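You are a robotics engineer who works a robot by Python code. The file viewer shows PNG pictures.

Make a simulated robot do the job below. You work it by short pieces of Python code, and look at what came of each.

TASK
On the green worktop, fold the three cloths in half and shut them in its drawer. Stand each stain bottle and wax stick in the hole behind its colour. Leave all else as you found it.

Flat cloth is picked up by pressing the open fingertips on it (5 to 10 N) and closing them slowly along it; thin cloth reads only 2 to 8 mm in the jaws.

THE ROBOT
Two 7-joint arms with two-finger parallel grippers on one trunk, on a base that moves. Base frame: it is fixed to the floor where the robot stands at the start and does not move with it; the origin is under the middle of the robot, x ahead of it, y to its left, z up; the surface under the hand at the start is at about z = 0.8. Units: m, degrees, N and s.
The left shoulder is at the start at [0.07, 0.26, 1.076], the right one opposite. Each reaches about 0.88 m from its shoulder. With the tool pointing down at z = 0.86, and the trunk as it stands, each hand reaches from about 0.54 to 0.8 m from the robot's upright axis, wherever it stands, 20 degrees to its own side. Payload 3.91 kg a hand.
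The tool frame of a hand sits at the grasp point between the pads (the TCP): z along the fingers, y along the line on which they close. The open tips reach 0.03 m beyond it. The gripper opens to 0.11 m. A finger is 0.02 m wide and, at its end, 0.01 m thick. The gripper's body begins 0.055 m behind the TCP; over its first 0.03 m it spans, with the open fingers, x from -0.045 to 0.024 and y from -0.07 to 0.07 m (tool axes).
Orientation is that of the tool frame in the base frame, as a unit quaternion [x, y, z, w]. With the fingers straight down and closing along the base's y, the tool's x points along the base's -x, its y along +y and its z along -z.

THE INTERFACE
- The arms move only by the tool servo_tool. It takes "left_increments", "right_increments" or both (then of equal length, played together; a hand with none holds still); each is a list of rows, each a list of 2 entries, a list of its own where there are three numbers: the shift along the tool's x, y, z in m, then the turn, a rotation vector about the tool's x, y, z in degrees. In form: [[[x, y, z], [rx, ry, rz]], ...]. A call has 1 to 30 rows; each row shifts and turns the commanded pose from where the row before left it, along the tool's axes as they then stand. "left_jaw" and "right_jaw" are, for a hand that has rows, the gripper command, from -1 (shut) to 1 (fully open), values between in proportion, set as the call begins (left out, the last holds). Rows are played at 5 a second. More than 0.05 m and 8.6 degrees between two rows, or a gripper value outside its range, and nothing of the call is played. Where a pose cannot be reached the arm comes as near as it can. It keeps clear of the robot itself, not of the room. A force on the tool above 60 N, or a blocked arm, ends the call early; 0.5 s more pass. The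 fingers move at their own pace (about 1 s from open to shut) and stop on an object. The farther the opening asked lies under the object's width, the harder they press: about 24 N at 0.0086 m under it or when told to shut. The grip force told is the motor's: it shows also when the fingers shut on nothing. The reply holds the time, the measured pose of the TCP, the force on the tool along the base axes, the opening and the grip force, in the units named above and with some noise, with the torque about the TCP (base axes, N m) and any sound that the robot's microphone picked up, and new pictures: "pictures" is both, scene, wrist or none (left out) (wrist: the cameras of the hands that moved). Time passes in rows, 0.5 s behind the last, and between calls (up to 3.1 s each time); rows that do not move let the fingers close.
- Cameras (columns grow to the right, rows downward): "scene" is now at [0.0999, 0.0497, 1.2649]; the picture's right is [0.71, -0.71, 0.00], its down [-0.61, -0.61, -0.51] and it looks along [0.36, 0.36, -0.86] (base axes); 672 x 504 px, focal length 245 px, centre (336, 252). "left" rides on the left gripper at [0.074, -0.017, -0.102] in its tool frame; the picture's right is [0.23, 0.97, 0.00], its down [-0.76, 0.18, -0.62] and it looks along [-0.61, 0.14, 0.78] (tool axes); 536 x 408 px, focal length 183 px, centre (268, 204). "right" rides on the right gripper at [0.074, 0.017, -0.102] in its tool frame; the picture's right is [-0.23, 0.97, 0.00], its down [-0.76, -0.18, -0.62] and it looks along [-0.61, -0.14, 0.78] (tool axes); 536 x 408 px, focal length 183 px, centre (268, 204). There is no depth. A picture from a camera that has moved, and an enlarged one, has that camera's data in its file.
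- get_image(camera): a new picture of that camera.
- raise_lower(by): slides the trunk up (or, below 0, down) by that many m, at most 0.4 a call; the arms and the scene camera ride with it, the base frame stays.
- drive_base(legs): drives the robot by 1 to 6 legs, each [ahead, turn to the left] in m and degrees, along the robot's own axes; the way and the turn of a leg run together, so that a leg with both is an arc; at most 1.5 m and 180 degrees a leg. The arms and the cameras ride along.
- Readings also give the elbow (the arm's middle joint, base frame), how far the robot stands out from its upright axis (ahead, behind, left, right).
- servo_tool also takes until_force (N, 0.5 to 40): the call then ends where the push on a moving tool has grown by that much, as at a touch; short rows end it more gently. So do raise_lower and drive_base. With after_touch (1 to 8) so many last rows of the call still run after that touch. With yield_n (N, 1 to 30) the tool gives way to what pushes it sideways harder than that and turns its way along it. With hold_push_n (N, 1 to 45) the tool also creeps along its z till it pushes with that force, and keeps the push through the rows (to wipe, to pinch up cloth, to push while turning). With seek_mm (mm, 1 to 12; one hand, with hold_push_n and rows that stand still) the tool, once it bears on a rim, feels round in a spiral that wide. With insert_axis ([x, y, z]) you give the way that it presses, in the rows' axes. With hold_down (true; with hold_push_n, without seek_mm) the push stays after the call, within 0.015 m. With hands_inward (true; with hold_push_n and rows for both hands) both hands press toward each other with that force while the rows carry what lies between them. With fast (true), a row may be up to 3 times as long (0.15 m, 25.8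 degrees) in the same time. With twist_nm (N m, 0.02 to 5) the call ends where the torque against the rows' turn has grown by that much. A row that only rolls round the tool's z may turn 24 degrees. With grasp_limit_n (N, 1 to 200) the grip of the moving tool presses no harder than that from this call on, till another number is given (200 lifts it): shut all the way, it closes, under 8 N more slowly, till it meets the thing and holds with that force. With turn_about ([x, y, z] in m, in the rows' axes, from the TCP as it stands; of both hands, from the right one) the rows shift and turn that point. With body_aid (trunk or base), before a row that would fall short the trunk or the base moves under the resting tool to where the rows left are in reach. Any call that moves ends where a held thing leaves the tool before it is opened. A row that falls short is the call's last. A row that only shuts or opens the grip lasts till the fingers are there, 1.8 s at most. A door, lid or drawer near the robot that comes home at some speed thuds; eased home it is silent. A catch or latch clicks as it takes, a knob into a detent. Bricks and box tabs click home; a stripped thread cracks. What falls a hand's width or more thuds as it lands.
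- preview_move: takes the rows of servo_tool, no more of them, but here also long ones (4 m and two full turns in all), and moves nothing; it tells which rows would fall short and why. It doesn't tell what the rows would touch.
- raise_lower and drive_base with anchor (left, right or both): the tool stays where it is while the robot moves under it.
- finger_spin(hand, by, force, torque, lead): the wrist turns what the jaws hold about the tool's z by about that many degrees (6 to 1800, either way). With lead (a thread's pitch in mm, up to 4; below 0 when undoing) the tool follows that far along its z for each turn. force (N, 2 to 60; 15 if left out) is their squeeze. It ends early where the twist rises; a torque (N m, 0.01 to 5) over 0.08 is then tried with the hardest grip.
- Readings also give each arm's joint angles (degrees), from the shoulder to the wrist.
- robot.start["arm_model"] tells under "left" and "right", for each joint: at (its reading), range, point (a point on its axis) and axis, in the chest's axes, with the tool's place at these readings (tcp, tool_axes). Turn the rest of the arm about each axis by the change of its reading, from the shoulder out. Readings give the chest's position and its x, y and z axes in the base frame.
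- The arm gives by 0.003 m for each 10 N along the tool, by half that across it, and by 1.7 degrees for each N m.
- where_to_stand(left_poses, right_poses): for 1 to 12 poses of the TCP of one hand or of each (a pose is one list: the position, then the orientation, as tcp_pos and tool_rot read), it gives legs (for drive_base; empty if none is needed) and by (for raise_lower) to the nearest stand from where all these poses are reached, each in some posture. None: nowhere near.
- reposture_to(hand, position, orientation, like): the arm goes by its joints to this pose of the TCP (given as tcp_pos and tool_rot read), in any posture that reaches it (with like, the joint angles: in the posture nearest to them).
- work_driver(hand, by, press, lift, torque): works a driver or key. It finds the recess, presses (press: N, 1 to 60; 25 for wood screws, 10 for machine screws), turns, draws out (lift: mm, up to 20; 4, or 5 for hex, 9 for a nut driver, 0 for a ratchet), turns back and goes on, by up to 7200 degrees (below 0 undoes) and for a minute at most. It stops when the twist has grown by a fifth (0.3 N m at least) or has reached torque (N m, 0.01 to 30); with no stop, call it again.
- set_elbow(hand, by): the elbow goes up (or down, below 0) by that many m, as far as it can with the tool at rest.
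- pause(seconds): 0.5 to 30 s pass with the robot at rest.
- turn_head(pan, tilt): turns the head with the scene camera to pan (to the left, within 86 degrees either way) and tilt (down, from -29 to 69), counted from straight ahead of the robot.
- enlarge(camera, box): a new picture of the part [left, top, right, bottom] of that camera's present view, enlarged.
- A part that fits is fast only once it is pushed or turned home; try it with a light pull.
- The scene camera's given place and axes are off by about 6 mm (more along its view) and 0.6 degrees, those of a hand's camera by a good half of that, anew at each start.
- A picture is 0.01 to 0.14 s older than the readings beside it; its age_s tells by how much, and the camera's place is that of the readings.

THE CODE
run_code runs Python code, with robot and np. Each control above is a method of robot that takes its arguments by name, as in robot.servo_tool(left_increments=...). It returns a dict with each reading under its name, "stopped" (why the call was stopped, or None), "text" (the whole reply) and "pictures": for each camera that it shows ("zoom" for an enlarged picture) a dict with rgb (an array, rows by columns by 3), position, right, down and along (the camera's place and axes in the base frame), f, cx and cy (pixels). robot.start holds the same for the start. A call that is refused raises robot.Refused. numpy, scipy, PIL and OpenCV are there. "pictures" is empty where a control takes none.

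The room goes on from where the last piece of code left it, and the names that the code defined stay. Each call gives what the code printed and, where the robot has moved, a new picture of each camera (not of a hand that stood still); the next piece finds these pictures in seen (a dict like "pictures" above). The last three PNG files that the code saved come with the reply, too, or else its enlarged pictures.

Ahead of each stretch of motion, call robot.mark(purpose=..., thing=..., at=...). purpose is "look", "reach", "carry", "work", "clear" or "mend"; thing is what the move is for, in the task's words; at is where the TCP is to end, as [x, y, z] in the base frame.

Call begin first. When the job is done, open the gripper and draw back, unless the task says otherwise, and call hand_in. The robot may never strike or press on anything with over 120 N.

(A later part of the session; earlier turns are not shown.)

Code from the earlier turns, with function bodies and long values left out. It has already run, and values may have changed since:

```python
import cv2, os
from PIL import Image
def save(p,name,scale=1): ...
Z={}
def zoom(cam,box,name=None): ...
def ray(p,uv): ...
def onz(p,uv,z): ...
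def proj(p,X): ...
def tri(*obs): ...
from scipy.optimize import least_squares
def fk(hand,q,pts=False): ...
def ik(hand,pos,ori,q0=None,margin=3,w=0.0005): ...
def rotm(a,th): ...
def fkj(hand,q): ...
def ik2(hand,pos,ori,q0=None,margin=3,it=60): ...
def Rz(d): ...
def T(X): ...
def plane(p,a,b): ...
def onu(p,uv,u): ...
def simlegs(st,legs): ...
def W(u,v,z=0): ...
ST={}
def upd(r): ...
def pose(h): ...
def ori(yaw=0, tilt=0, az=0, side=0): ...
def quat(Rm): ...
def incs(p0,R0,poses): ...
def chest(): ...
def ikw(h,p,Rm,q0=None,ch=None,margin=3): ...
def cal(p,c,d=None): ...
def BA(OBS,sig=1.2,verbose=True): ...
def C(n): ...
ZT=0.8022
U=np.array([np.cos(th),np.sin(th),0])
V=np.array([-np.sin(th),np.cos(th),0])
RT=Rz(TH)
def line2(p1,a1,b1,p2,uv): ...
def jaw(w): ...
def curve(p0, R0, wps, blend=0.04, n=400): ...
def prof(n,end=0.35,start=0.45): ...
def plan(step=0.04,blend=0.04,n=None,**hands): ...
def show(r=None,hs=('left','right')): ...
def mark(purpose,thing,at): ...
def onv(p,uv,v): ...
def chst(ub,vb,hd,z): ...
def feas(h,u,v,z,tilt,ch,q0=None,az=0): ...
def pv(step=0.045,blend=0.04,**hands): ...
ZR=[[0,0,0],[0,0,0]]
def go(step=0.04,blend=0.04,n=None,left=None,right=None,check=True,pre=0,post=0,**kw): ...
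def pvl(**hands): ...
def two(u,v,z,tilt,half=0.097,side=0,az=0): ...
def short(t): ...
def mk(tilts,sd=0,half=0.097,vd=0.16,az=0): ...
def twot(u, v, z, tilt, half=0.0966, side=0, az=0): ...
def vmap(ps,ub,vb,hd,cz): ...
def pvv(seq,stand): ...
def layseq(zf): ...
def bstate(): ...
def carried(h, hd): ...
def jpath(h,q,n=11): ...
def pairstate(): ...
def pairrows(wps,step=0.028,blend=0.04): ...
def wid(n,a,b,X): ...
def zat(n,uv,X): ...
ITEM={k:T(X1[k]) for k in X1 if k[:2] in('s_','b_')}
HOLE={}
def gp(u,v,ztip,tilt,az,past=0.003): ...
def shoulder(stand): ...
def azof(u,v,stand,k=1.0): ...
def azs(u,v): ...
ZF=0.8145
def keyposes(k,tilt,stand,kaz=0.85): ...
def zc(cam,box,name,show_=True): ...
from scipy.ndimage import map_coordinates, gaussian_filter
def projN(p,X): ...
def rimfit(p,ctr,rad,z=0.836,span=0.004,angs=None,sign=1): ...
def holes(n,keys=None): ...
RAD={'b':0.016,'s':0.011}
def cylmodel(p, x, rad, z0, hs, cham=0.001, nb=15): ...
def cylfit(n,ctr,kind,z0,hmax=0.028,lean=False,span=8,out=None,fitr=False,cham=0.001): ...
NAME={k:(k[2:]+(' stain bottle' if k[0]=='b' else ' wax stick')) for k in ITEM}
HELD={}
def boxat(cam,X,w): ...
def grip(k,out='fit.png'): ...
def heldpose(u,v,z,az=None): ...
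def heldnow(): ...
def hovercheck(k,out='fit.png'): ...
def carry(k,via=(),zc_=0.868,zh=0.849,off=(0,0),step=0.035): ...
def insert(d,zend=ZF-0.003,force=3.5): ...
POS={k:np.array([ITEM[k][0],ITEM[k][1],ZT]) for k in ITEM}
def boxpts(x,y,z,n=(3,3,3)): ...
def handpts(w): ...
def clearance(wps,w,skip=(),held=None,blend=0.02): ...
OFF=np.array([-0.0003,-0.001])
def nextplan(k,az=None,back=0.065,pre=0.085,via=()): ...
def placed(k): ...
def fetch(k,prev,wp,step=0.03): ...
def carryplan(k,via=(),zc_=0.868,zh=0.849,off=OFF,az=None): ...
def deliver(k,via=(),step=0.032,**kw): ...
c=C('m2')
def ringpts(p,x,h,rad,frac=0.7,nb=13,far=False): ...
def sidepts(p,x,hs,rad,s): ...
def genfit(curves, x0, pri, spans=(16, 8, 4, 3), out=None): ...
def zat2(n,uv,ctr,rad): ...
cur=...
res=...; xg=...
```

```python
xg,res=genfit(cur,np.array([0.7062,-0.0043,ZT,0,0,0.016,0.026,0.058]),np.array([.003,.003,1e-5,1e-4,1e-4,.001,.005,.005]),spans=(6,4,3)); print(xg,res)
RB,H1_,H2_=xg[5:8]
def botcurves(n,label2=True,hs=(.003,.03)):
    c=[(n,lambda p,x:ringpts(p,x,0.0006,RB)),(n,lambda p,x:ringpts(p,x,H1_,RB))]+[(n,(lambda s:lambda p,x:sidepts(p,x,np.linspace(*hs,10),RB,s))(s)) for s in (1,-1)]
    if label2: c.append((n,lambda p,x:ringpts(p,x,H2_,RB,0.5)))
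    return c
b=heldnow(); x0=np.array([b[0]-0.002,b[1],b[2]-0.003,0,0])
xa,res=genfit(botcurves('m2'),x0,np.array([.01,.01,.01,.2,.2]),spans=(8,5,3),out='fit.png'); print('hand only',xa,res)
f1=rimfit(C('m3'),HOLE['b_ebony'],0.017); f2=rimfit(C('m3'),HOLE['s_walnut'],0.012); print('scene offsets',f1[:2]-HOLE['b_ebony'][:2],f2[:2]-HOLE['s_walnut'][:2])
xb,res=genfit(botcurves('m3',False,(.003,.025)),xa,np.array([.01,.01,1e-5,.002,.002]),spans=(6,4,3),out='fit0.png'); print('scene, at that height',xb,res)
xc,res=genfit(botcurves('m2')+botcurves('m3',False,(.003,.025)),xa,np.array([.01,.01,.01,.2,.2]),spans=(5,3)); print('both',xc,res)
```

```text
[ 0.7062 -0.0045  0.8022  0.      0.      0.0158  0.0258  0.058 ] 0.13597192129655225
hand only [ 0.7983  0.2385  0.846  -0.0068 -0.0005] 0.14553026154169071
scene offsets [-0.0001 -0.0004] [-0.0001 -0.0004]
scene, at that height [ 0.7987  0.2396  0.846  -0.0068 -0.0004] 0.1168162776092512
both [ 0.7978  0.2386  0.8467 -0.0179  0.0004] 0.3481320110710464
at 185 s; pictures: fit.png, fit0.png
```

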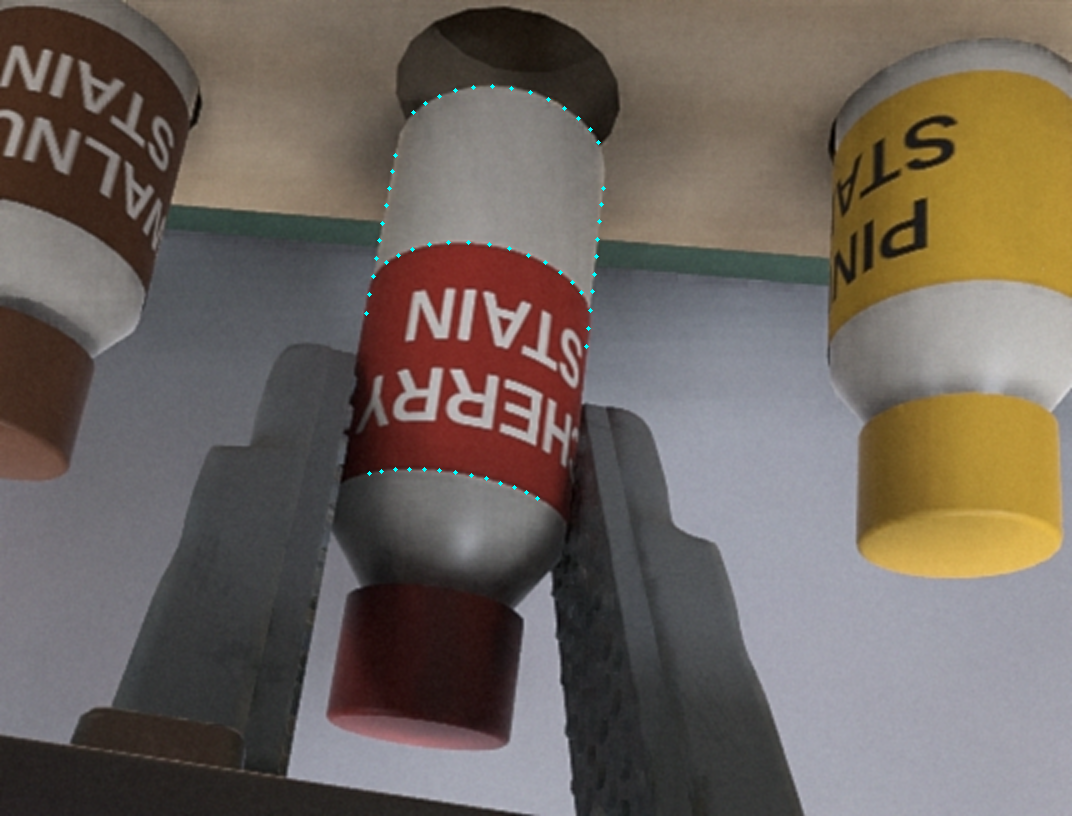

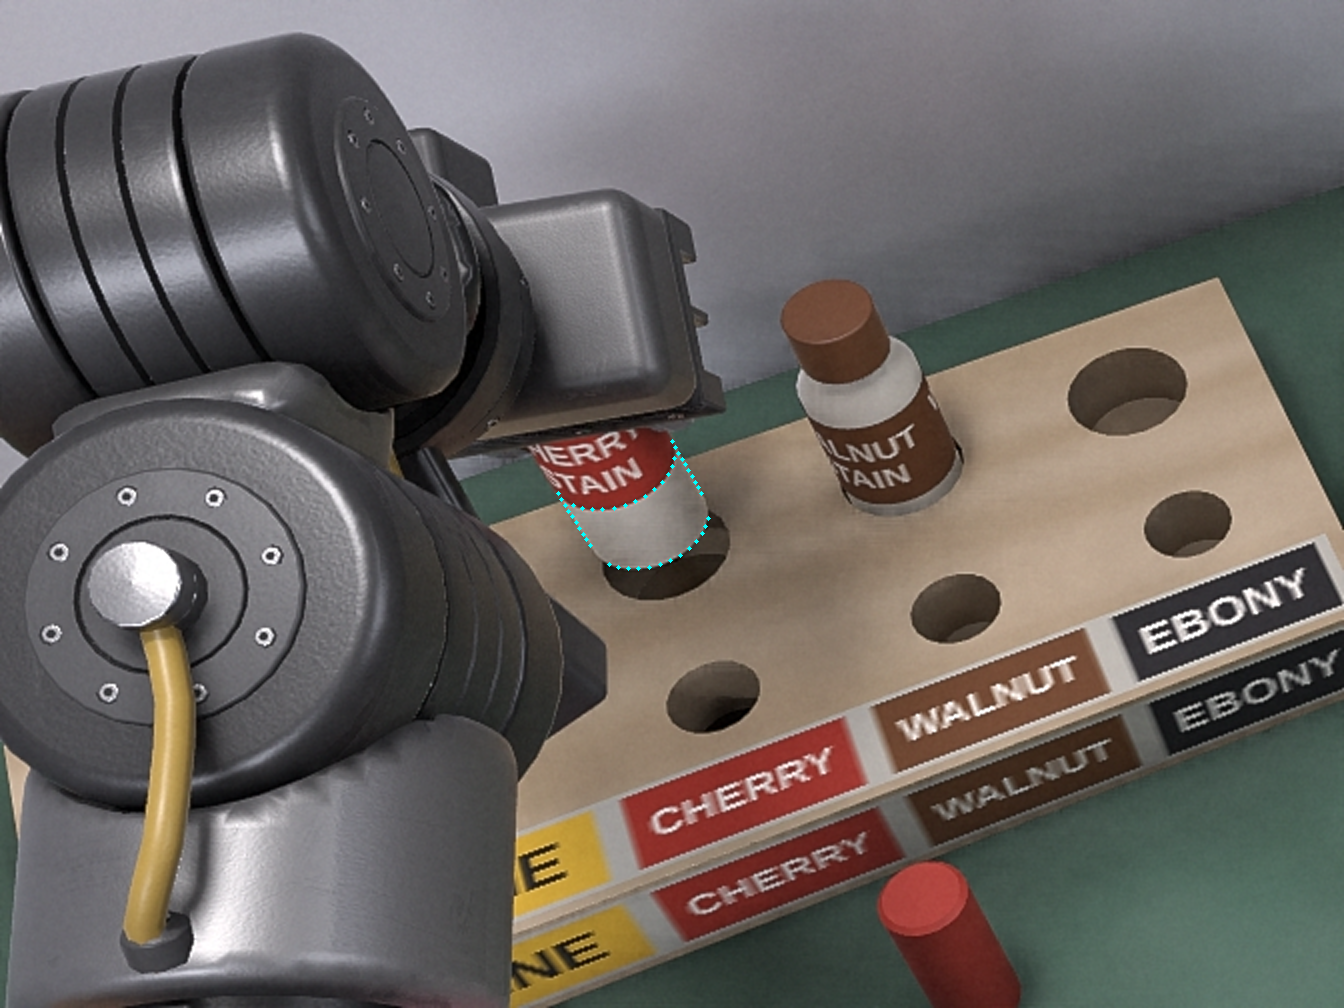

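```python
def setheld(x):
    p,o=pose('left'); HELD['bot']=o.T@(W(x[0],x[1],x[2])-p)
def stickcurves(n,hs=(.003,.022)):
    return [(n,lambda p,x:ringpts(p,x,SC,RS))]+[(n,(lambda s:lambda p,x:sidepts(p,x,np.linspace(*hs,12),RS,s))(s)) for s in (1,-1)]
def hovercheck(k,out='fit.png'):
    b=heldnow(); ho=HOLE[k]
    zc('left',boxat('left',W(b[0],b[1],b[2]+0.02),170),'hov',False)
    cp=T(C('hov')['position']); a0=np.degrees(np.arctan2(cp[1]-ho[1],cp[0]-ho[0])); gap=b[2]-0.836
    am=75 if gap>0.008 else 55
    f=rimfit(C('hov'),ho[:2]+OFF,RAD[k[0]]+0.001,angs=a0+np.linspace(-am,am,39),span=0.003 if gap>0.008 else 0.002)
    hc=f[:2]+(f[2]-RAD[k[0]]-0.001)*np.array([np.cos(np.radians(a0)),np.sin(np.radians(a0))])*0.8
    if k[0]=='b':
        x,res=genfit(botcurves('hov'),np.r_[b,0,0],np.array([.005,.005,.005,.05,.05]),spans=(14,7,4,3) if gap>0.008 else (5,3),out=out)
    else:
        x,res=genfit(stickcurves('hov')+[('hov',lambda p,x:ringpts(p,x,SH,RS-0.001,0.6,far=True))],np.r_[b,0,0],np.array([.002,.002,.005,.02,.02]),spans=(14,7,4,3) if gap>0.008 else (5,3),out=out)
    print('bottom by arm',b,'by camera',x,'res',round(res,2)); print('rim',f[:2],'r',round(f[2]*1000,2),'res',round(f[3]*1000,2),'-> centre',hc,'map',ho[:2])
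    d=hc-x[:2]; print('shift needed (mm)',(d*1000).round(2))
    if res<0.6 and abs(x[2]-b[2])>0.0012: setheld(x)
    img=np.array(Image.open(out)); aa=np.radians(np.arange(0,360,10))
    for e in projN(C('hov'),np.array([W(hc[0]+(RAD[k[0]]+.001)*np.cos(a),hc[1]+(RAD[k[0]]+.001)*np.sin(a),0.836) for a in aa])): cv2.circle(img,(int(round(e[0]*2+.5)),int(round(e[1]*2+.5))),2,(255,0,0),-1)
    save(img,out)
    return d,res
def nudge(d,z=0.8405):
    p,o=pose('left'); dz=heldnow()[2]-z
    r=upd(robot.servo_tool(left_increments=incs(p,o,[(p+d[0]*U+d[1]*V-[0,0,dz*0.6],o),(p+d[0]*U+d[1]*V-[0,0,dz],o)]))); show(r,('left',))
setheld(xa)
nudge(np.array([-0.0019,-0.0003]))
d,res=hovercheck('b_cherry')
```

```text
left tcp [0.7846 0.2405 0.907 ] z [ 0.5581 -0.136  -0.8186] F [ 0.   0.1 -0.2] w 0.0304 gf 13.6 q [22.0, 6.0, 7.0, 94.0, 11.0, -81.0, -4.0]
base [0.0485 0.2048] -28.5 chest z 1.2909 t 185.3
code87:4: RuntimeWarning: invalid value encountered in arccos
  d=p['position']-b; d-=ax*(d@ax); D=np.linalg.norm(d); e1=d/D; e2=np.cross(ax,e1); al=np.arccos(rad/D)
code87:8: RuntimeWarning: invalid value encountered in arccos
  d=p['position']-b; d-=ax*(d@ax); D=np.linalg.norm(d); e1=d/D; e2=np.cross(ax,e1); al=np.arccos(rad/D)
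bottom by arm [0.7954 0.2377 0.8404] by camera [ 0.7953  0.2378  0.8402 -0.0046 -0.0003] res 0.16
rim [0.7964 0.2383] r 17.04 res 0.04 -> centre [0.7964 0.2383] map [0.797  0.2396]
shift needed (mm) [1.01 0.56]
at 185 s; pictures: scene, left, fit.png
```

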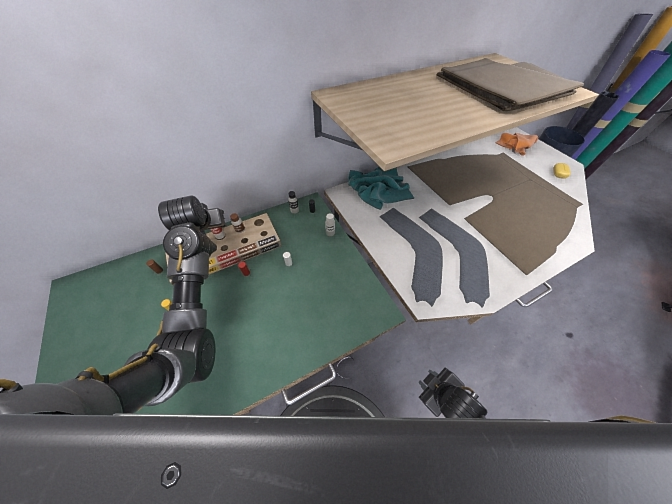

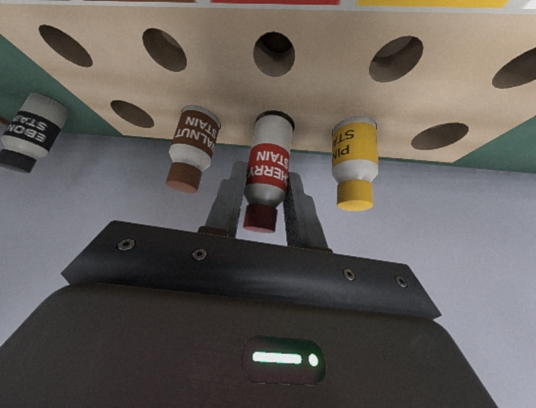

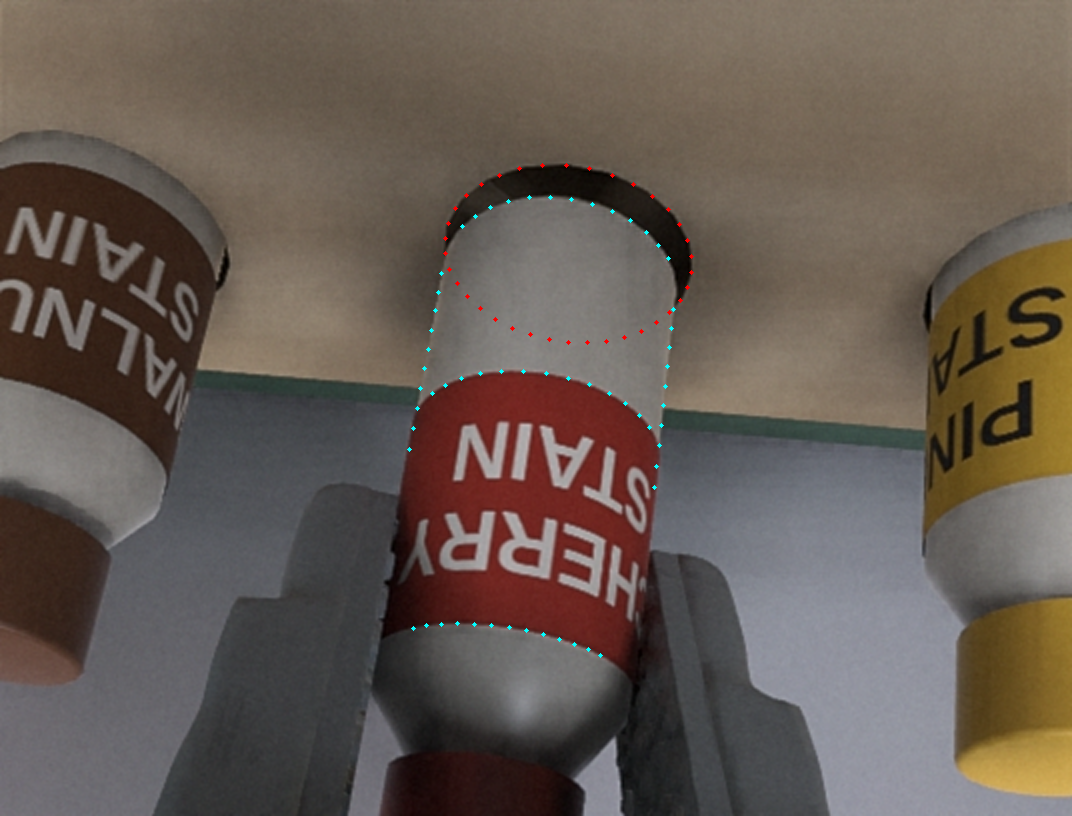

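```python
r=insert(d*0.6)
if heldnow()[2]<ZF+0.002: placed('b_cherry'); print('PLACED')
```

```text
STOPPED: stopped in row 6 (left hand): the force on the tool changed by as much as was asked; the commanded pose now lies on the row's line, as far along as the tool got
left tcp [0.7854 0.2409 0.881 ] z [ 0.5581 -0.136  -0.8186] F [0.2 0.5 0.7] w 0.0304 gf 13.8 q [21.0, 4.0, 8.0, 90.0, 10.0, -77.0, -4.0]
base [0.0485 0.2048] -28.5 chest z 1.2909 t 187.4
bottom [0.7962 0.2381 0.8144]
PLACED
at 187 s; pictures: scene, left
```

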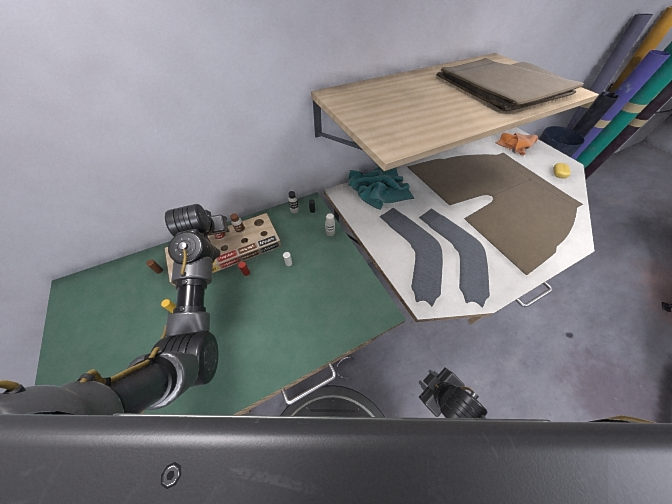

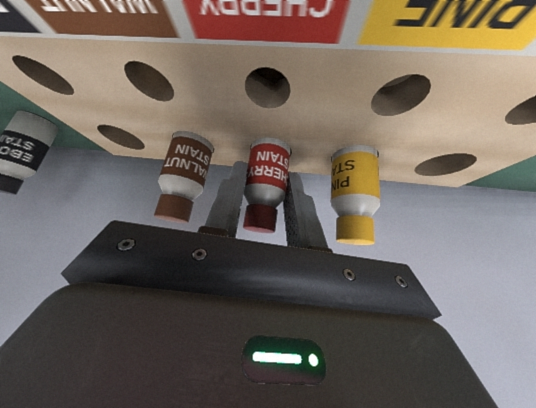

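```python
def grip(k,out='fit0.png',lim=18):
    r=upd(robot.servo_tool(left_increments=[ZR,ZR,ZR],left_jaw=-1,grasp_limit_n=lim)); show(r,('left',))
    p,o=pose('left'); tip=T(p+0.03*o[:,2]); d=RT.T@o[:,2]; d=d[:2]/np.linalg.norm(d[:2]); c0=tip[:2]-0.005*d
    zc('left',boxat('left',W(c0[0],c0[1],ZT+0.02),170),'grip',False)
    if k[0]=='b': x,res=genfit(botcurves('grip'),np.r_[c0,ZT,0,0],np.array([.005,.005,1e-5,1e-4,1e-4]),spans=(12,6,3),out=out)
    else: x,res=genfit(stickcurves('grip'),np.r_[c0,ZT,0,0],np.array([.005,.005,1e-5,1e-4,1e-4]),spans=(12,6,3),out=out)
    HELD['bot']=o.T@(W(x[0],x[1],ZT)-p); HELD['ax']=o.T@np.array([0,0,1.]); HELD['k']=k
    print('held at',x[:2],'res',round(res,2),'in tool (mm)',(HELD['bot']*1000).round(1))
k='b_limed'; wp=nextplan(k,back=0.07)
cl=clearance(wp,0.046); print(cl); assert min(cl.values())>3.5
fetch(k,'b_cherry',wp)
```

```text
{'b_cherry': 5.5, 'b_limed': 6.1, 'b_pine': 8.7, 'b_walnut': 11.0}
left tcp [ 0.6564 -0.0975  0.8659] z [ 0.4261 -0.3829 -0.8197] F [-0.4  0.   0.2] w 0.0464 gf 0.1 q [33.0, -10.0, -26.0, 67.0, 6.0, -67.0, 8.0]
base [0.0485 0.2048] -28.5 chest z 1.2909 t 192.1
left tcp [ 0.6564 -0.0972  0.866 ] z [ 0.4252 -0.3809 -0.8211] F [-0.3  0.5  0.3] w 0.0304 gf 16.3 q [33.0, -10.0, -26.0, 67.0, 6.0, -67.0, 8.0]
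base [0.0485 0.2048] -28.5 chest z 1.2909 t 193.5
held at [ 0.6661 -0.1057] res 0.32 in tool (mm) [25.8  0.  59.8]
at 194 s; pictures: scene, left, fit0.png
```

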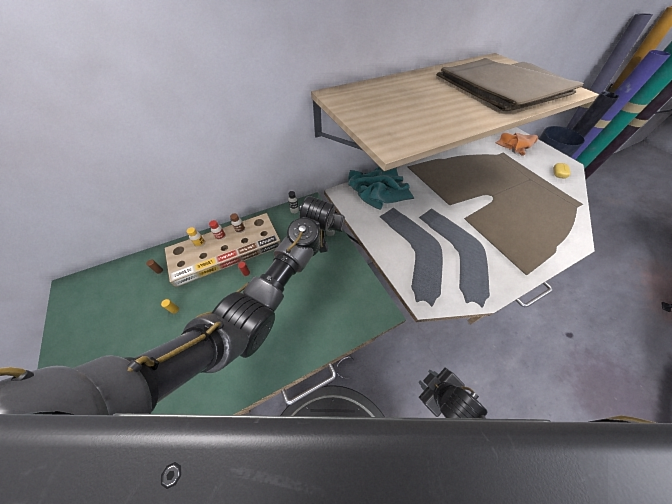

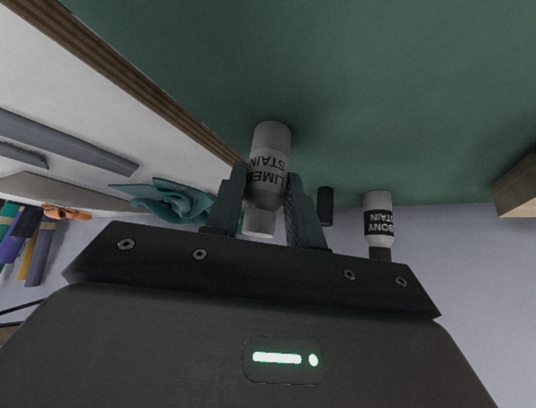

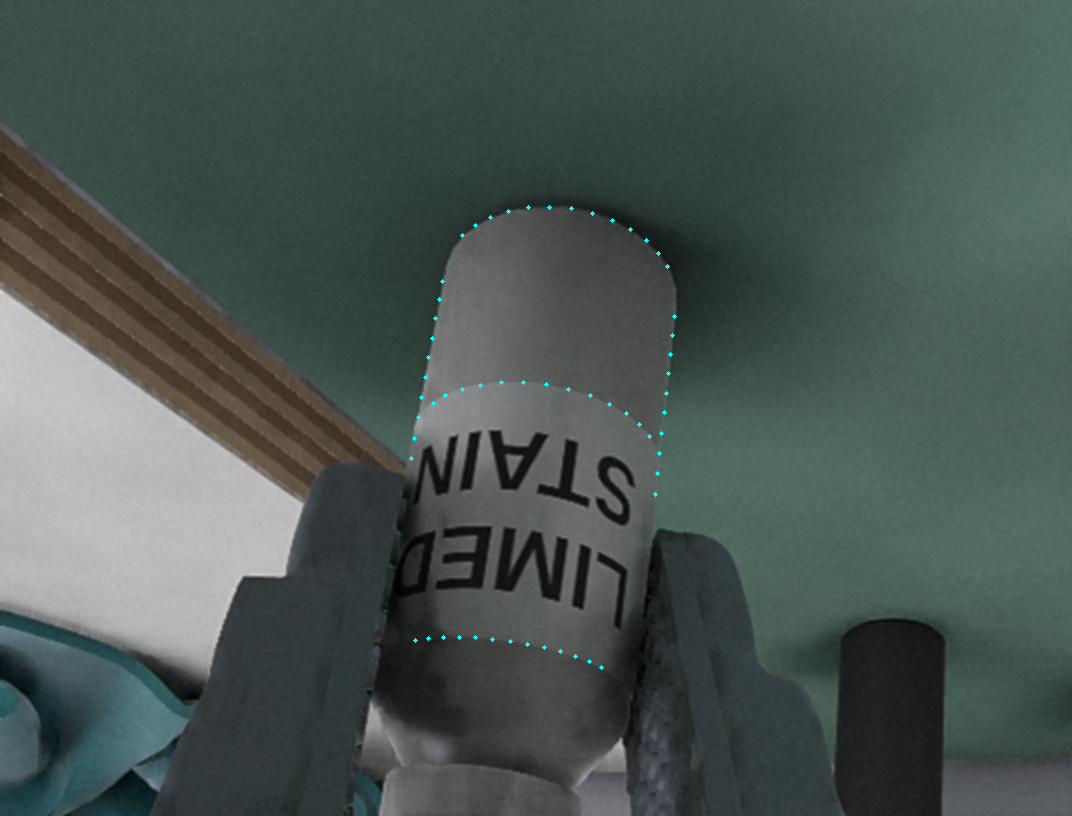

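```python
import warnings; warnings.filterwarnings('ignore')
OFF=np.array([-0.0005,-0.0013])
def deliver(k,via=(),step=0.034,mincl=9,**kw):
    wp=carryplan(k,via,off=OFF,**kw); cl=clearance(wp,2*RAD[k[0]],skip=(k,),held=k); print(cl)
    assert min(cl.values())>mincl
    mark('carry',NAME[k]+' to its hole',wp[-1][0]-[0,0,0.035])
    r=go(left=wp,step=step,blend=0.02,post=1)
    if r['stopped']: raise RuntimeError('stopped')
    d,res=hovercheck(k)
    if np.linalg.norm(d)<0.002 and res<0.7:
        r=insert(d*0.7)
        if heldnow()[2]<ZF+0.002: placed(k); print('PLACED',k)
    return d
d=deliver('b_limed',via=[(0.735,0.36)],step=0.036)
```

```text
{'b_pine': 18.7, 'rack': 46.4, 'b_cherry': 46.7, 's_cherry': 48.2}
left tcp [0.7824 0.3715 0.9103] z [ 0.5726 -0.0222 -0.8195] F [-0.   0.2 -0.5] w 0.0304 gf 15.9 q [18.0, 8.0, 21.0, 99.0, 13.0, -84.0, -10.0]
base [0.0485 0.2048] -28.5 chest z 1.2909 t 197.7
bottom by arm [0.7955 0.3712 0.8465] by camera [ 0.7951  0.371   0.8473 -0.0151 -0.0065] res 0.16
rim [0.7966 0.3701] r 17.05 res 0.05 -> centre [0.7966 0.3701] map [0.797  0.3716]
shift needed (mm) [ 1.51 -0.93]
STOPPED: stopped in row 8 (left hand): the force on the tool changed by as much as was asked; the commanded pose now lies on the row's line, as far along as the tool got
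left tcp [0.7838 0.3704 0.8778] z [ 0.5724 -0.0247 -0.8196] F [-0.1  0.3 -0.2] w 0.0304 gf 16.0 q [17.0, 6.0, 23.0, 95.0, 12.0, -78.0, -11.0]
base [0.0485 0.2048] -28.5 chest z 1.2909 t 200.1
bottom [0.7969 0.37   0.814 ]
PLACED b_limed
at 200 s; pictures: scene, left, fit.png
```

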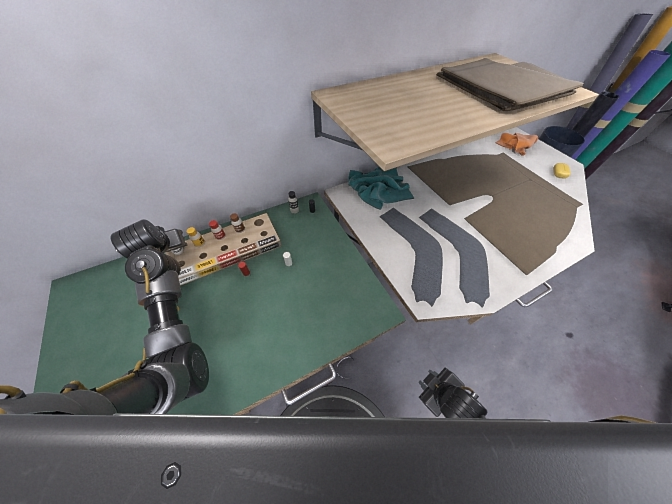

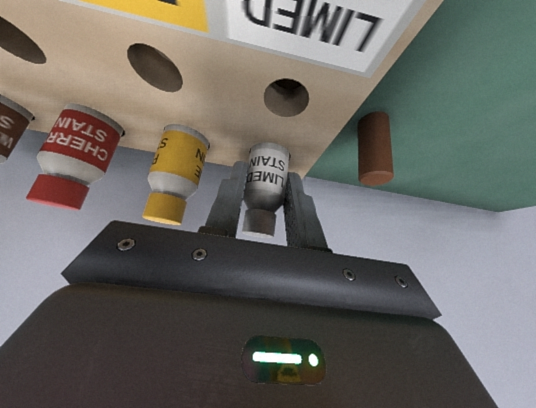

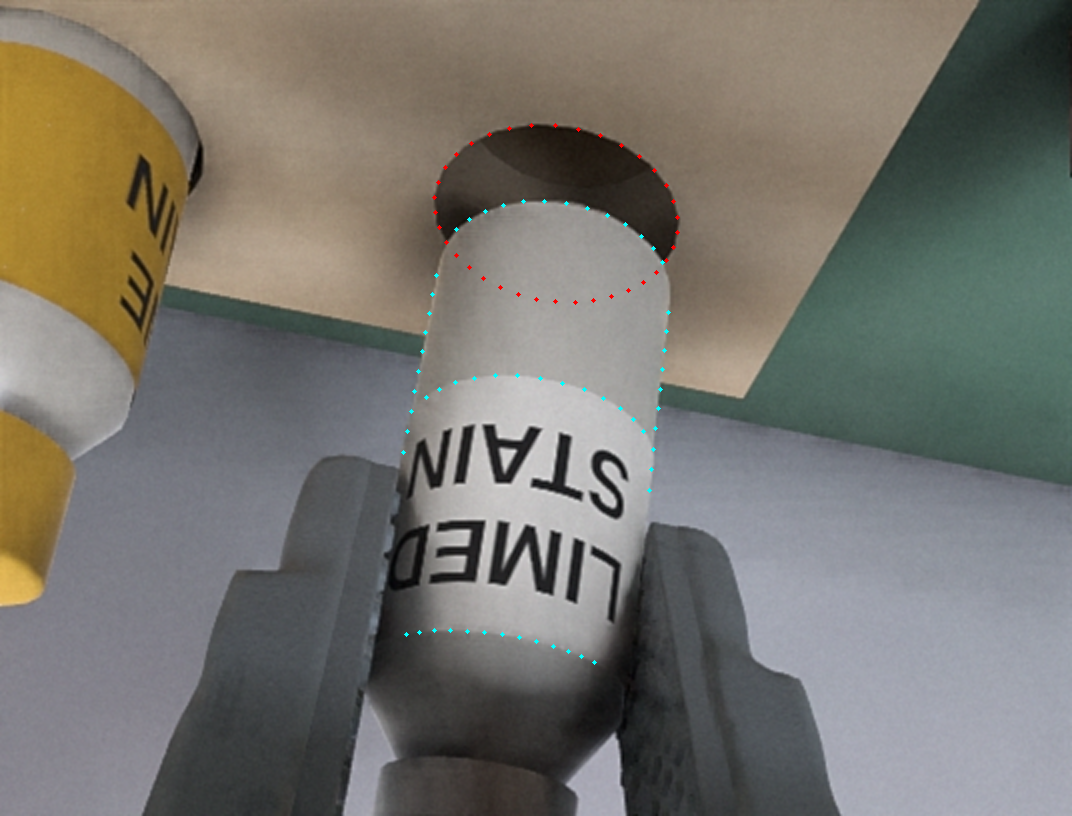

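```python
RS,SC,SH=0.0108,0.0006,0.050
ITEM['s_walnut'][:2]=np.array([0.7728,0.4456])-OFF; POS['s_walnut'][:2]=[0.7728,0.4456]
k='s_walnut'; wp=nextplan(k,back=0.07,pre=0.075,az=6)
print(clearance(wp[:-1],0.045),clearance(wp,0.034,skip=('b_limed',)),short(pv(left=wp,step=0.03,blend=0.02)))
mark('reach',NAME[k],wp[-1][0])
r=go(left=wp[:-1],step=0.03,blend=0.02,pre=1,left_jaw=jaw(0.045))
print(clearance(wp[-1:],0.034))
r=go(left=wp[-1:],step=0.02,left_jaw=jaw(0.034))
assert np.linalg.norm(ST['left_force'])<2
grip(k,lim=14)
```

```text
{'b_limed': 4.7, 'b_pine': 8.2, 'rack': 11.4, 's_walnut': 28.4} {'s_walnut': 6.0, 'rack': 6.9, 'b_pine': 13.6, 's_pine': 19.5} every row is in reach
left tcp [0.7184 0.4402 0.9202] z [ 0.5718  0.0568 -0.8184] F [0.1 0.2 0.2] w 0.0452 gf 0.0 q [8.0, 9.0, 25.0, 113.0, 16.0, -90.0, -7.0]
base [0.0485 0.2048] -28.5 chest z 1.2909 t 202.5
{'s_walnut': 6.0, 'rack': 6.9, 's_pine': 19.5, 'b_limed': 28.5}
left tcp [0.7604 0.4444 0.8586] z [ 0.5637  0.0633 -0.8235] F [-0.1  0.2  0.1] w 0.0344 gf 0.1 q [13.0, 6.0, 30.0, 97.0, 14.0, -77.0, -11.0]
base [0.0485 0.2048] -28.5 chest z 1.2909 t 203.9
left tcp [0.7605 0.4444 0.8584] z [ 0.5637  0.0633 -0.8235] F [0.2 0.2 0.2] w 0.0208 gf 14.1 q [13.0, 6.0, 30.0, 97.0, 14.0, -76.0, -11.0]
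base [0.0485 0.2048] -28.5 chest z 1.2909 t 205.2
held at [0.7739 0.4455] res 0.4 in tool (mm) [20.8 -0.4 53.9]
at 205 s; pictures: scene, left, fit0.png
```

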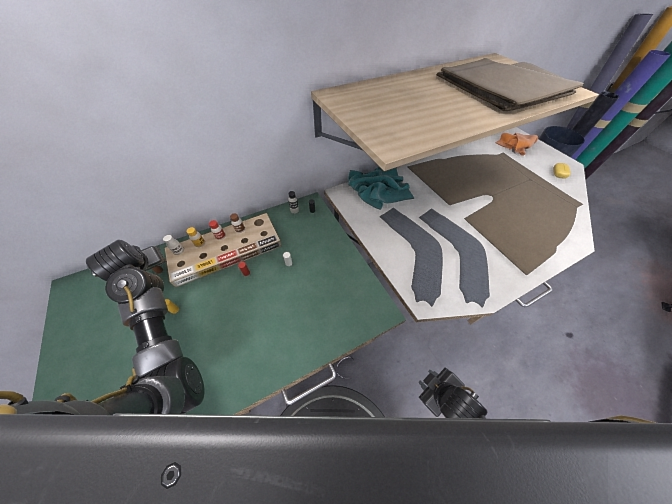

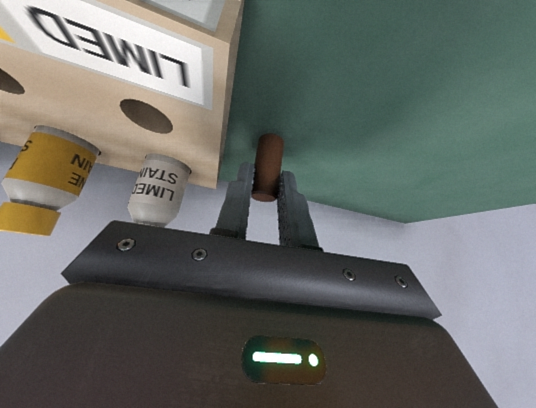

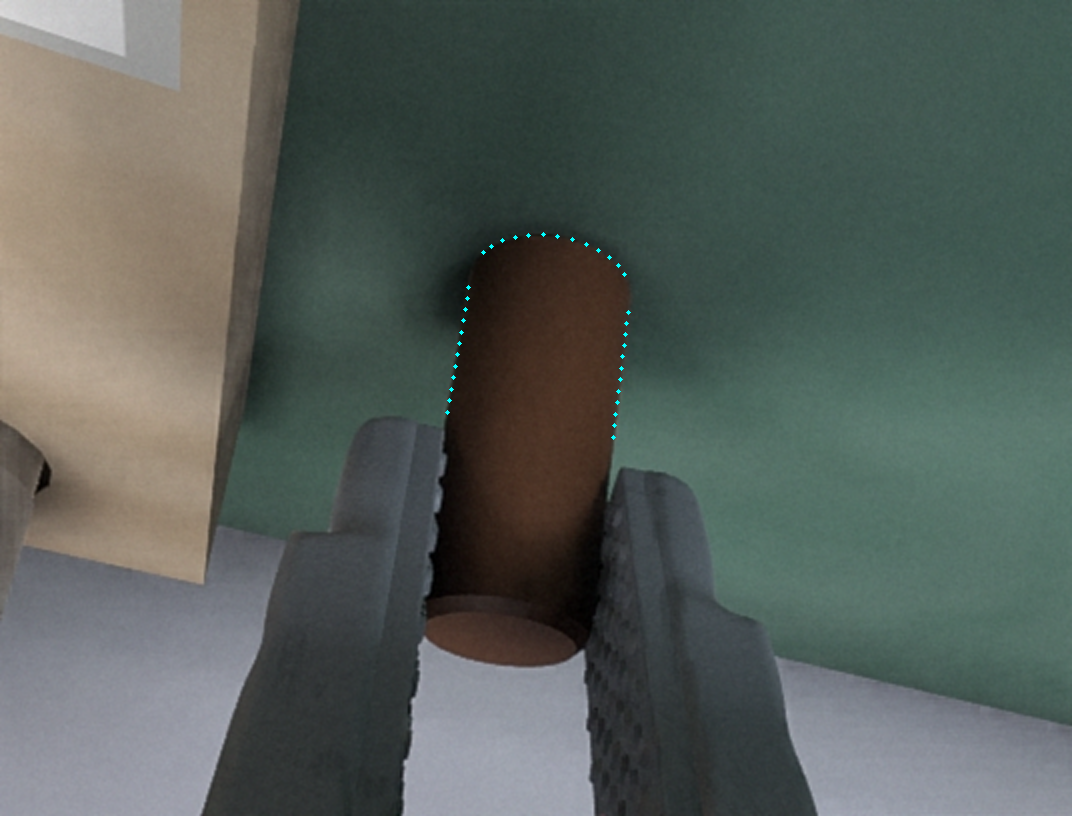

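```python
cur=[('grip',lambda p,x:ringpts(p,x,SC,x[5])),('grip',lambda p,x:ringpts(p,x,x[6],x[7],0.6,far=True)),('grip',lambda p,x:ringpts(p,x,x[6],x[7],0.8))]+[('grip',(lambda s:lambda p,x:sidepts(p,x,np.linspace(.006,.026,12),x[5],s))(s)) for s in (1,-1)]
xs_,res=genfit(cur,np.array([0.7735,0.4455,ZT,0,0,0.0108,0.050,0.0093]),np.array([.002,.002,1e-5,1e-4,1e-4,.0005,.002,.001]),spans=(6,4,3),out='fit0.png'); print(xs_,res)
cur=[('j3',lambda p,x:ringpts(p,x,SC,x[5]))]+[('j3',(lambda s:lambda p,x:sidepts(p,x,np.linspace(.006,.04,12),x[5],s))(s)) for s in (1,-1)]
print(genfit(cur,np.array([0.6129,0.0726,ZT,0,0,0.0108]),np.array([.002,.002,1e-5,1e-4,1e-4,.0005]),spans=(4,3)))
```

```text
[0.7741 0.4456 0.8022 0.     0.     0.0109 0.0514 0.0094] 0.11036775300939422
(array([ 0.6131,  0.0725,  0.8022, -0.    ,  0.    ,  0.011 ]), np.float64(0.07457375334864608))
at 205 s; pictures: fit0.png
```

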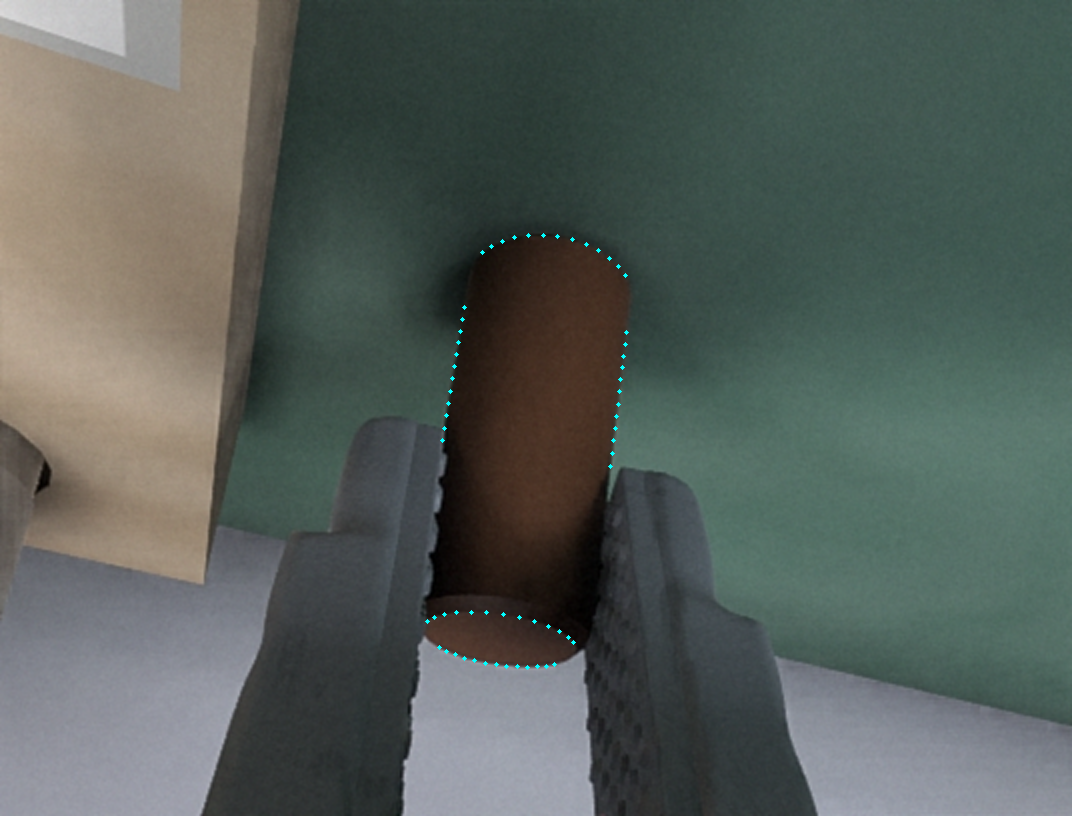

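```python
RS,SH,RTOP=0.0109,0.0514,0.0094
def stickcurves(n,hs=(.004,.025)):
    return [(n,lambda p,x:ringpts(p,x,SC,RS)),(n,lambda p,x:ringpts(p,x,SH,RTOP,0.6,far=True))]+[(n,(lambda s:lambda p,x:sidepts(p,x,np.linspace(*hs,12),RS,s))(s)) for s in (1,-1)]
def hovercheck(k,out='fit.png'):
    b=heldnow(); ho=HOLE[k]; isb=k[0]=='b'
    zc('left',boxat('left',W(b[0],b[1],b[2]+(0.02 if isb else 0.015)),170 if isb else 140),'hov',False)
    cp=T(C('hov')['position']); a0=np.degrees(np.arctan2(cp[1]-ho[1],cp[0]-ho[0])); gap=b[2]-0.836
    am=75 if gap>0.008 else 55
    f=rimfit(C('hov'),ho[:2]+OFF,RAD[k[0]]+0.001,angs=a0+np.linspace(-am,am,39),span=0.003 if gap>0.008 else 0.002)
    hc=f[:2]+(f[2]-RAD[k[0]]-0.001)*np.array([np.cos(np.radians(a0)),np.sin(np.radians(a0))])*0.8
    sp=((14,7,4,3) if isb else (9,5,3)) if gap>0.008 else (5,3)
    if isb: x,res=genfit(botcurves('hov'),np.r_[b,0,0],np.array([.005,.005,.005,.05,.05]),spans=sp,out=out)
    else: x,res=genfit(stickcurves('hov'),np.r_[b,0,0],np.array([.001,.001,.003,.01,.01]),spans=sp,out=out)
    print('bottom by arm',b,'by camera',x,'res',round(res,2)); print('rim',f[:2],'r',round(f[2]*1000,2),'res',round(f[3]*1000,2),'-> centre',hc,'map',ho[:2])
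    d=hc-x[:2]; print('shift needed (mm)',(d*1000).round(2))
    if res<0.6 and abs(x[2]-b[2])>0.0012: setheld(x)
    img=np.array(Image.open(out)); aa=np.radians(np.arange(0,360,10))
    for e in projN(C('hov'),np.array([W(hc[0]+(RAD[k[0]]+.001)*np.cos(a),hc[1]+(RAD[k[0]]+.001)*np.sin(a),0.836) for a in aa])): cv2.circle(img,(int(round(e[0]*2+.5)),int(round(e[1]*2+.5))),2,(255,0,0),-1)
    save(img,out)
    return d,res
setheld([0.7741,0.4456,ZT])
d=deliver('s_walnut',via=[(0.735,0.42),(0.733,0.22)],zc_=0.858,step=0.032)
```

```text
{'rack': 13.0, 's_pine': 20.0, 'b_walnut': 24.8, 'b_limed': 27.7}
left tcp [0.7273 0.1771 0.9061] z [ 0.5333 -0.194  -0.8234] F [-0.2  0.5  0. ] w 0.0208 gf 13.4 q [18.0, 5.0, -4.0, 100.0, 12.0, -84.0, 0.0]
base [0.0485 0.2048] -28.5 chest z 1.2909 t 208.2
bottom by arm [0.74   0.1723 0.8499] by camera [ 0.74    0.1723  0.8498 -0.0032 -0.0006] res 0.26
rim [0.7404 0.1725] r 12.14 res 0.03 -> centre [0.7403 0.1726] map [0.741  0.1736]
shift needed (mm) [0.3  0.27]
STOPPED: stopped in row 8 (left hand): the force on the tool changed by as much as was asked; the commanded pose now lies on the row's line, as far along as the tool got
left tcp [0.7279 0.1768 0.8704] z [ 0.5333 -0.194  -0.8234] F [0.3 0.3 0.5] w 0.0208 gf 14.0 q [17.0, 4.0, -3.0, 96.0, 11.0, -78.0, -0.0]
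base [0.0485 0.2048] -28.5 chest z 1.2909 t 210.6
bottom [0.7407 0.172  0.8142]
PLACED s_walnut
at 211 s; pictures: scene, left, fit.png
```

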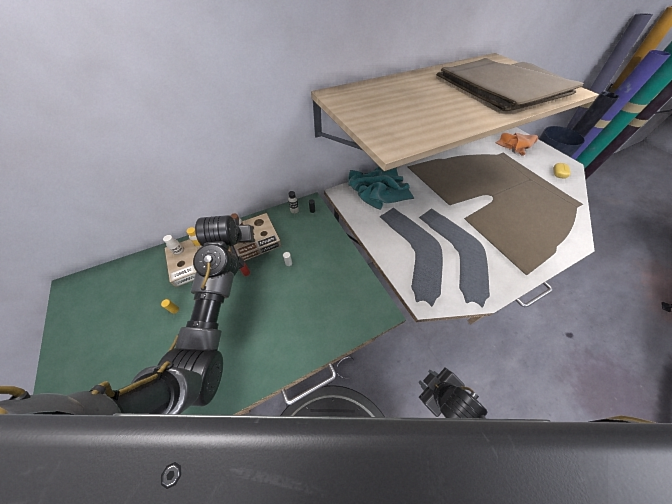

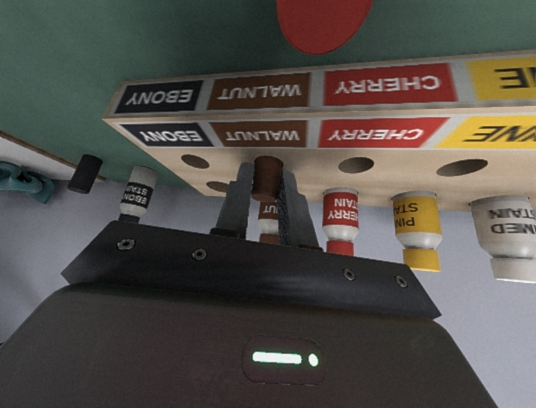

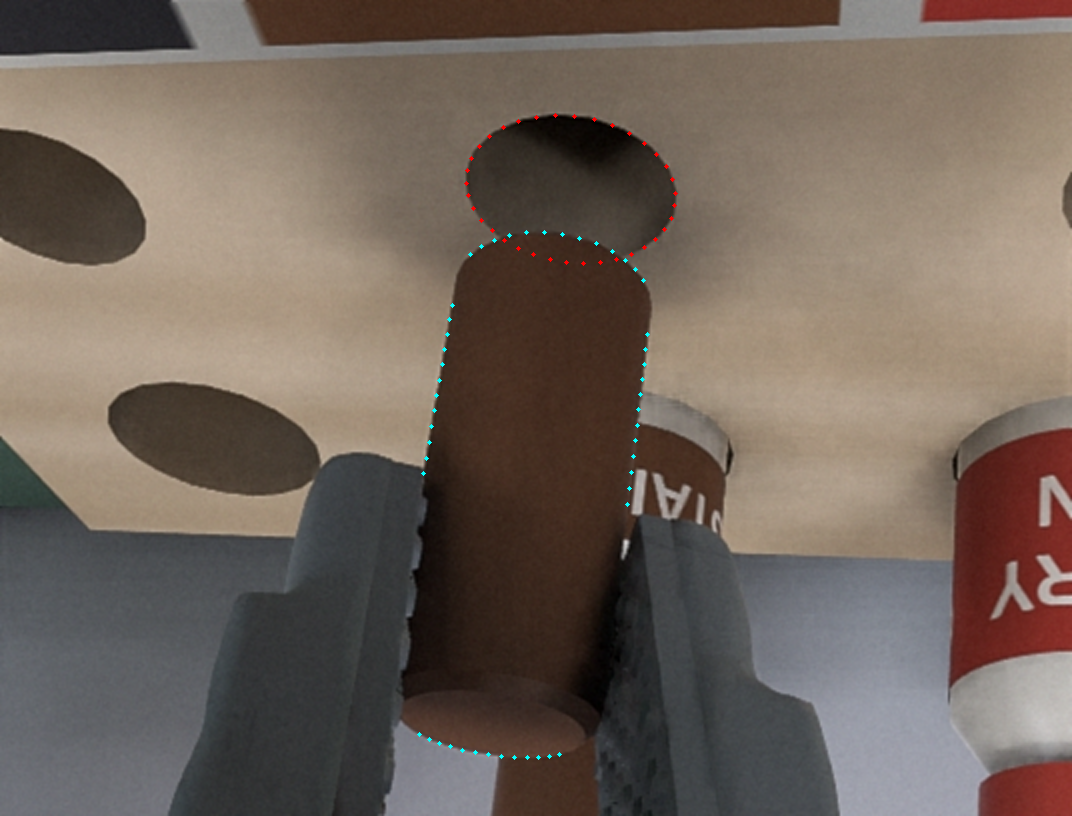

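```python
k='b_ebony'; print(cylfit('j3',ITEM[k],'b',ZT,hmax=0.02)[0],ITEM[k],cylfit('j3',ITEM['s_ebony'],'s',ZT,hmax=0.04)[0],ITEM['s_ebony'])
wp=nextplan(k,back=0.06)
cl=clearance(wp,0.046); print(cl); assert min(cl.values())>4
fetch(k,'s_walnut',wp)
```

```text
[ 0.8273 -0.0349  0.      0.      0.016 ] [ 0.8276 -0.0347  0.8877] [ 0.7944 -0.0942  0.      0.      0.011 ] [ 0.7948 -0.0937  0.8518]
{'rack': 3.8, 'b_ebony': 5.6, 's_walnut': 10.6, 's_ebony': 19.1}
Traceback (most recent call last):
  File "code96", line 4, in <module>
    cl=clearance(wp,0.046); print(cl); assert min(cl.values())>4
                                              ^^^^^^^^^^^^^^^^^^
AssertionError
at 211 s; pictures: none, as the robot has not moved
```

```python
fetch(k,'s_walnut',wp)
```

```text
left tcp [ 0.8153 -0.0297  0.8681] z [ 0.4923 -0.2974 -0.818 ] F [-0.   0.2  0.4] w 0.0456 gf 0.1 q [49.0, -7.0, -8.0, 38.0, 5.0, -53.0, 4.0]
base [0.0485 0.2048] -28.5 chest z 1.2909 t 214.4
left tcp [ 0.8154 -0.0297  0.8678] z [ 0.4906 -0.2966 -0.8194] F [-0.5  0.5  0.2] w 0.0304 gf 16.6 q [49.0, -7.0, -8.0, 38.0, 5.0, -53.0, 4.0]
base [0.0485 0.2048] -28.5 chest z 1.2909 t 215.8
held at [ 0.8262 -0.0364] res 0.2 in tool (mm) [27.2 -0.1 61. ]
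at 216 s; pictures: scene, left, fit0.png
```

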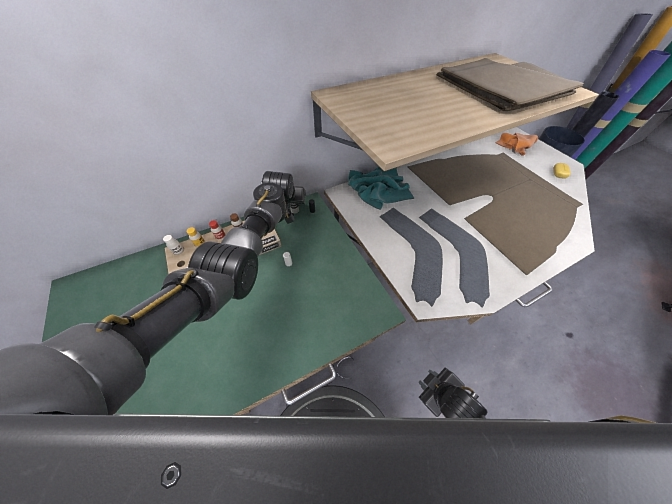

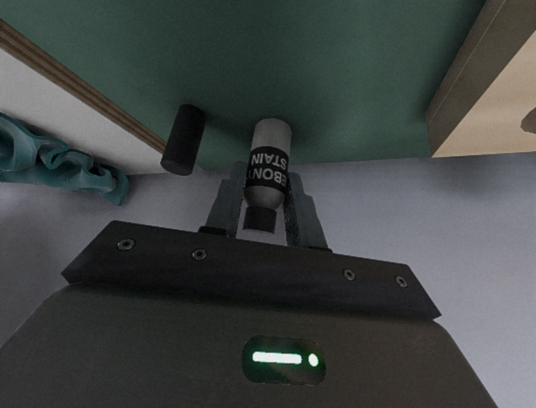

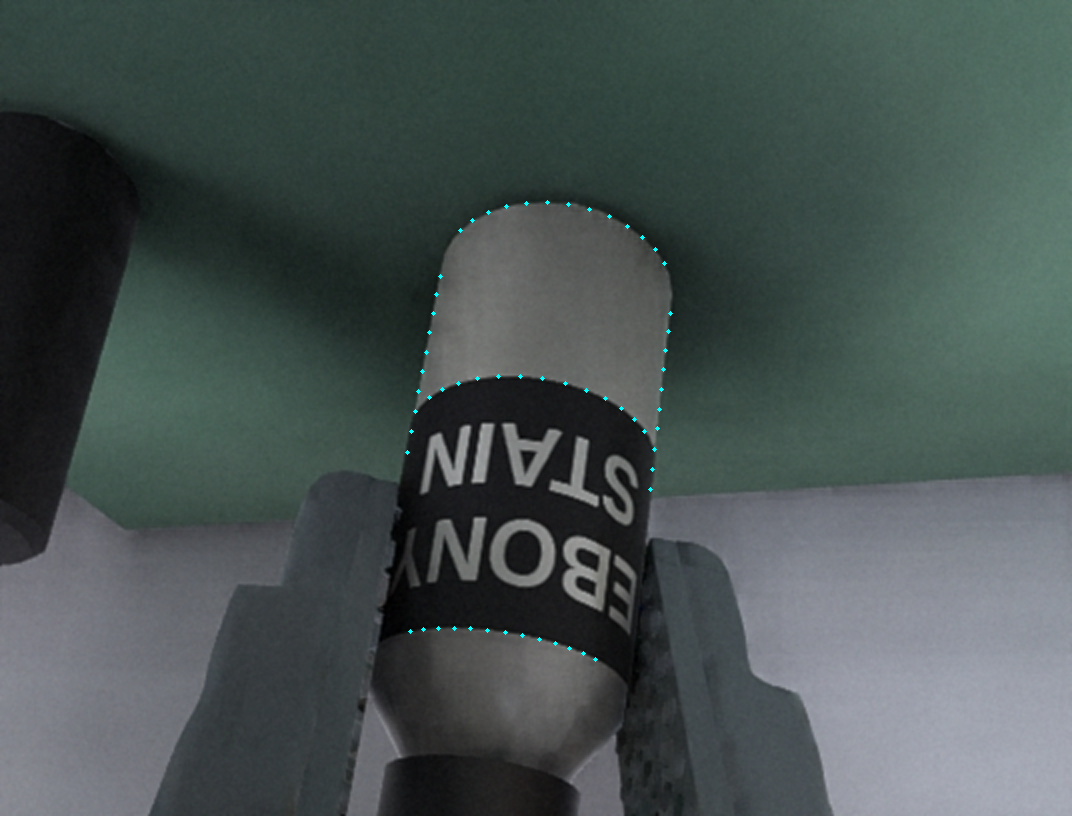

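```python
d=deliver('b_ebony',zc_=0.862,step=0.028)
```

```text
{'b_walnut': 13.5, 's_ebony': 25.2, 'wall': 26.9, 'rack': 48.3}
left tcp [0.7846 0.1119 0.9141] z [ 0.5281 -0.2318 -0.8169] F [ 0.2  0.3 -0.5] w 0.0304 gf 16.2 q [30.0, 2.0, -4.0, 83.0, 7.0, -78.0, 1.0]
base [0.0485 0.2048] -28.5 chest z 1.2909 t 218.3
bottom by arm [0.7963 0.1063 0.8486] by camera [ 0.7964  0.1063  0.8485 -0.0037  0.0074] res 0.11
rim [0.7961 0.1066] r 17.04 res 0.05 -> centre [0.7961 0.1067] map [0.797  0.1076]
shift needed (mm) [-0.3   0.36]
STOPPED: stopped in row 8 (left hand): the force on the tool changed by as much as was asked; the commanded pose now lies on the row's line, as far along as the tool got
left tcp [0.7844 0.112  0.8797] z [ 0.5286 -0.232  -0.8166] F [0.1 0.4 0.3] w 0.0304 gf 16.2 q [28.0, 1.0, -4.0, 79.0, 7.0, -72.0, 2.0]
base [0.0485 0.2048] -28.5 chest z 1.2909 t 220.7
bottom [0.7961 0.1065 0.8142]
PLACED b_ebony
at 221 s; pictures: scene, left, fit.png
```

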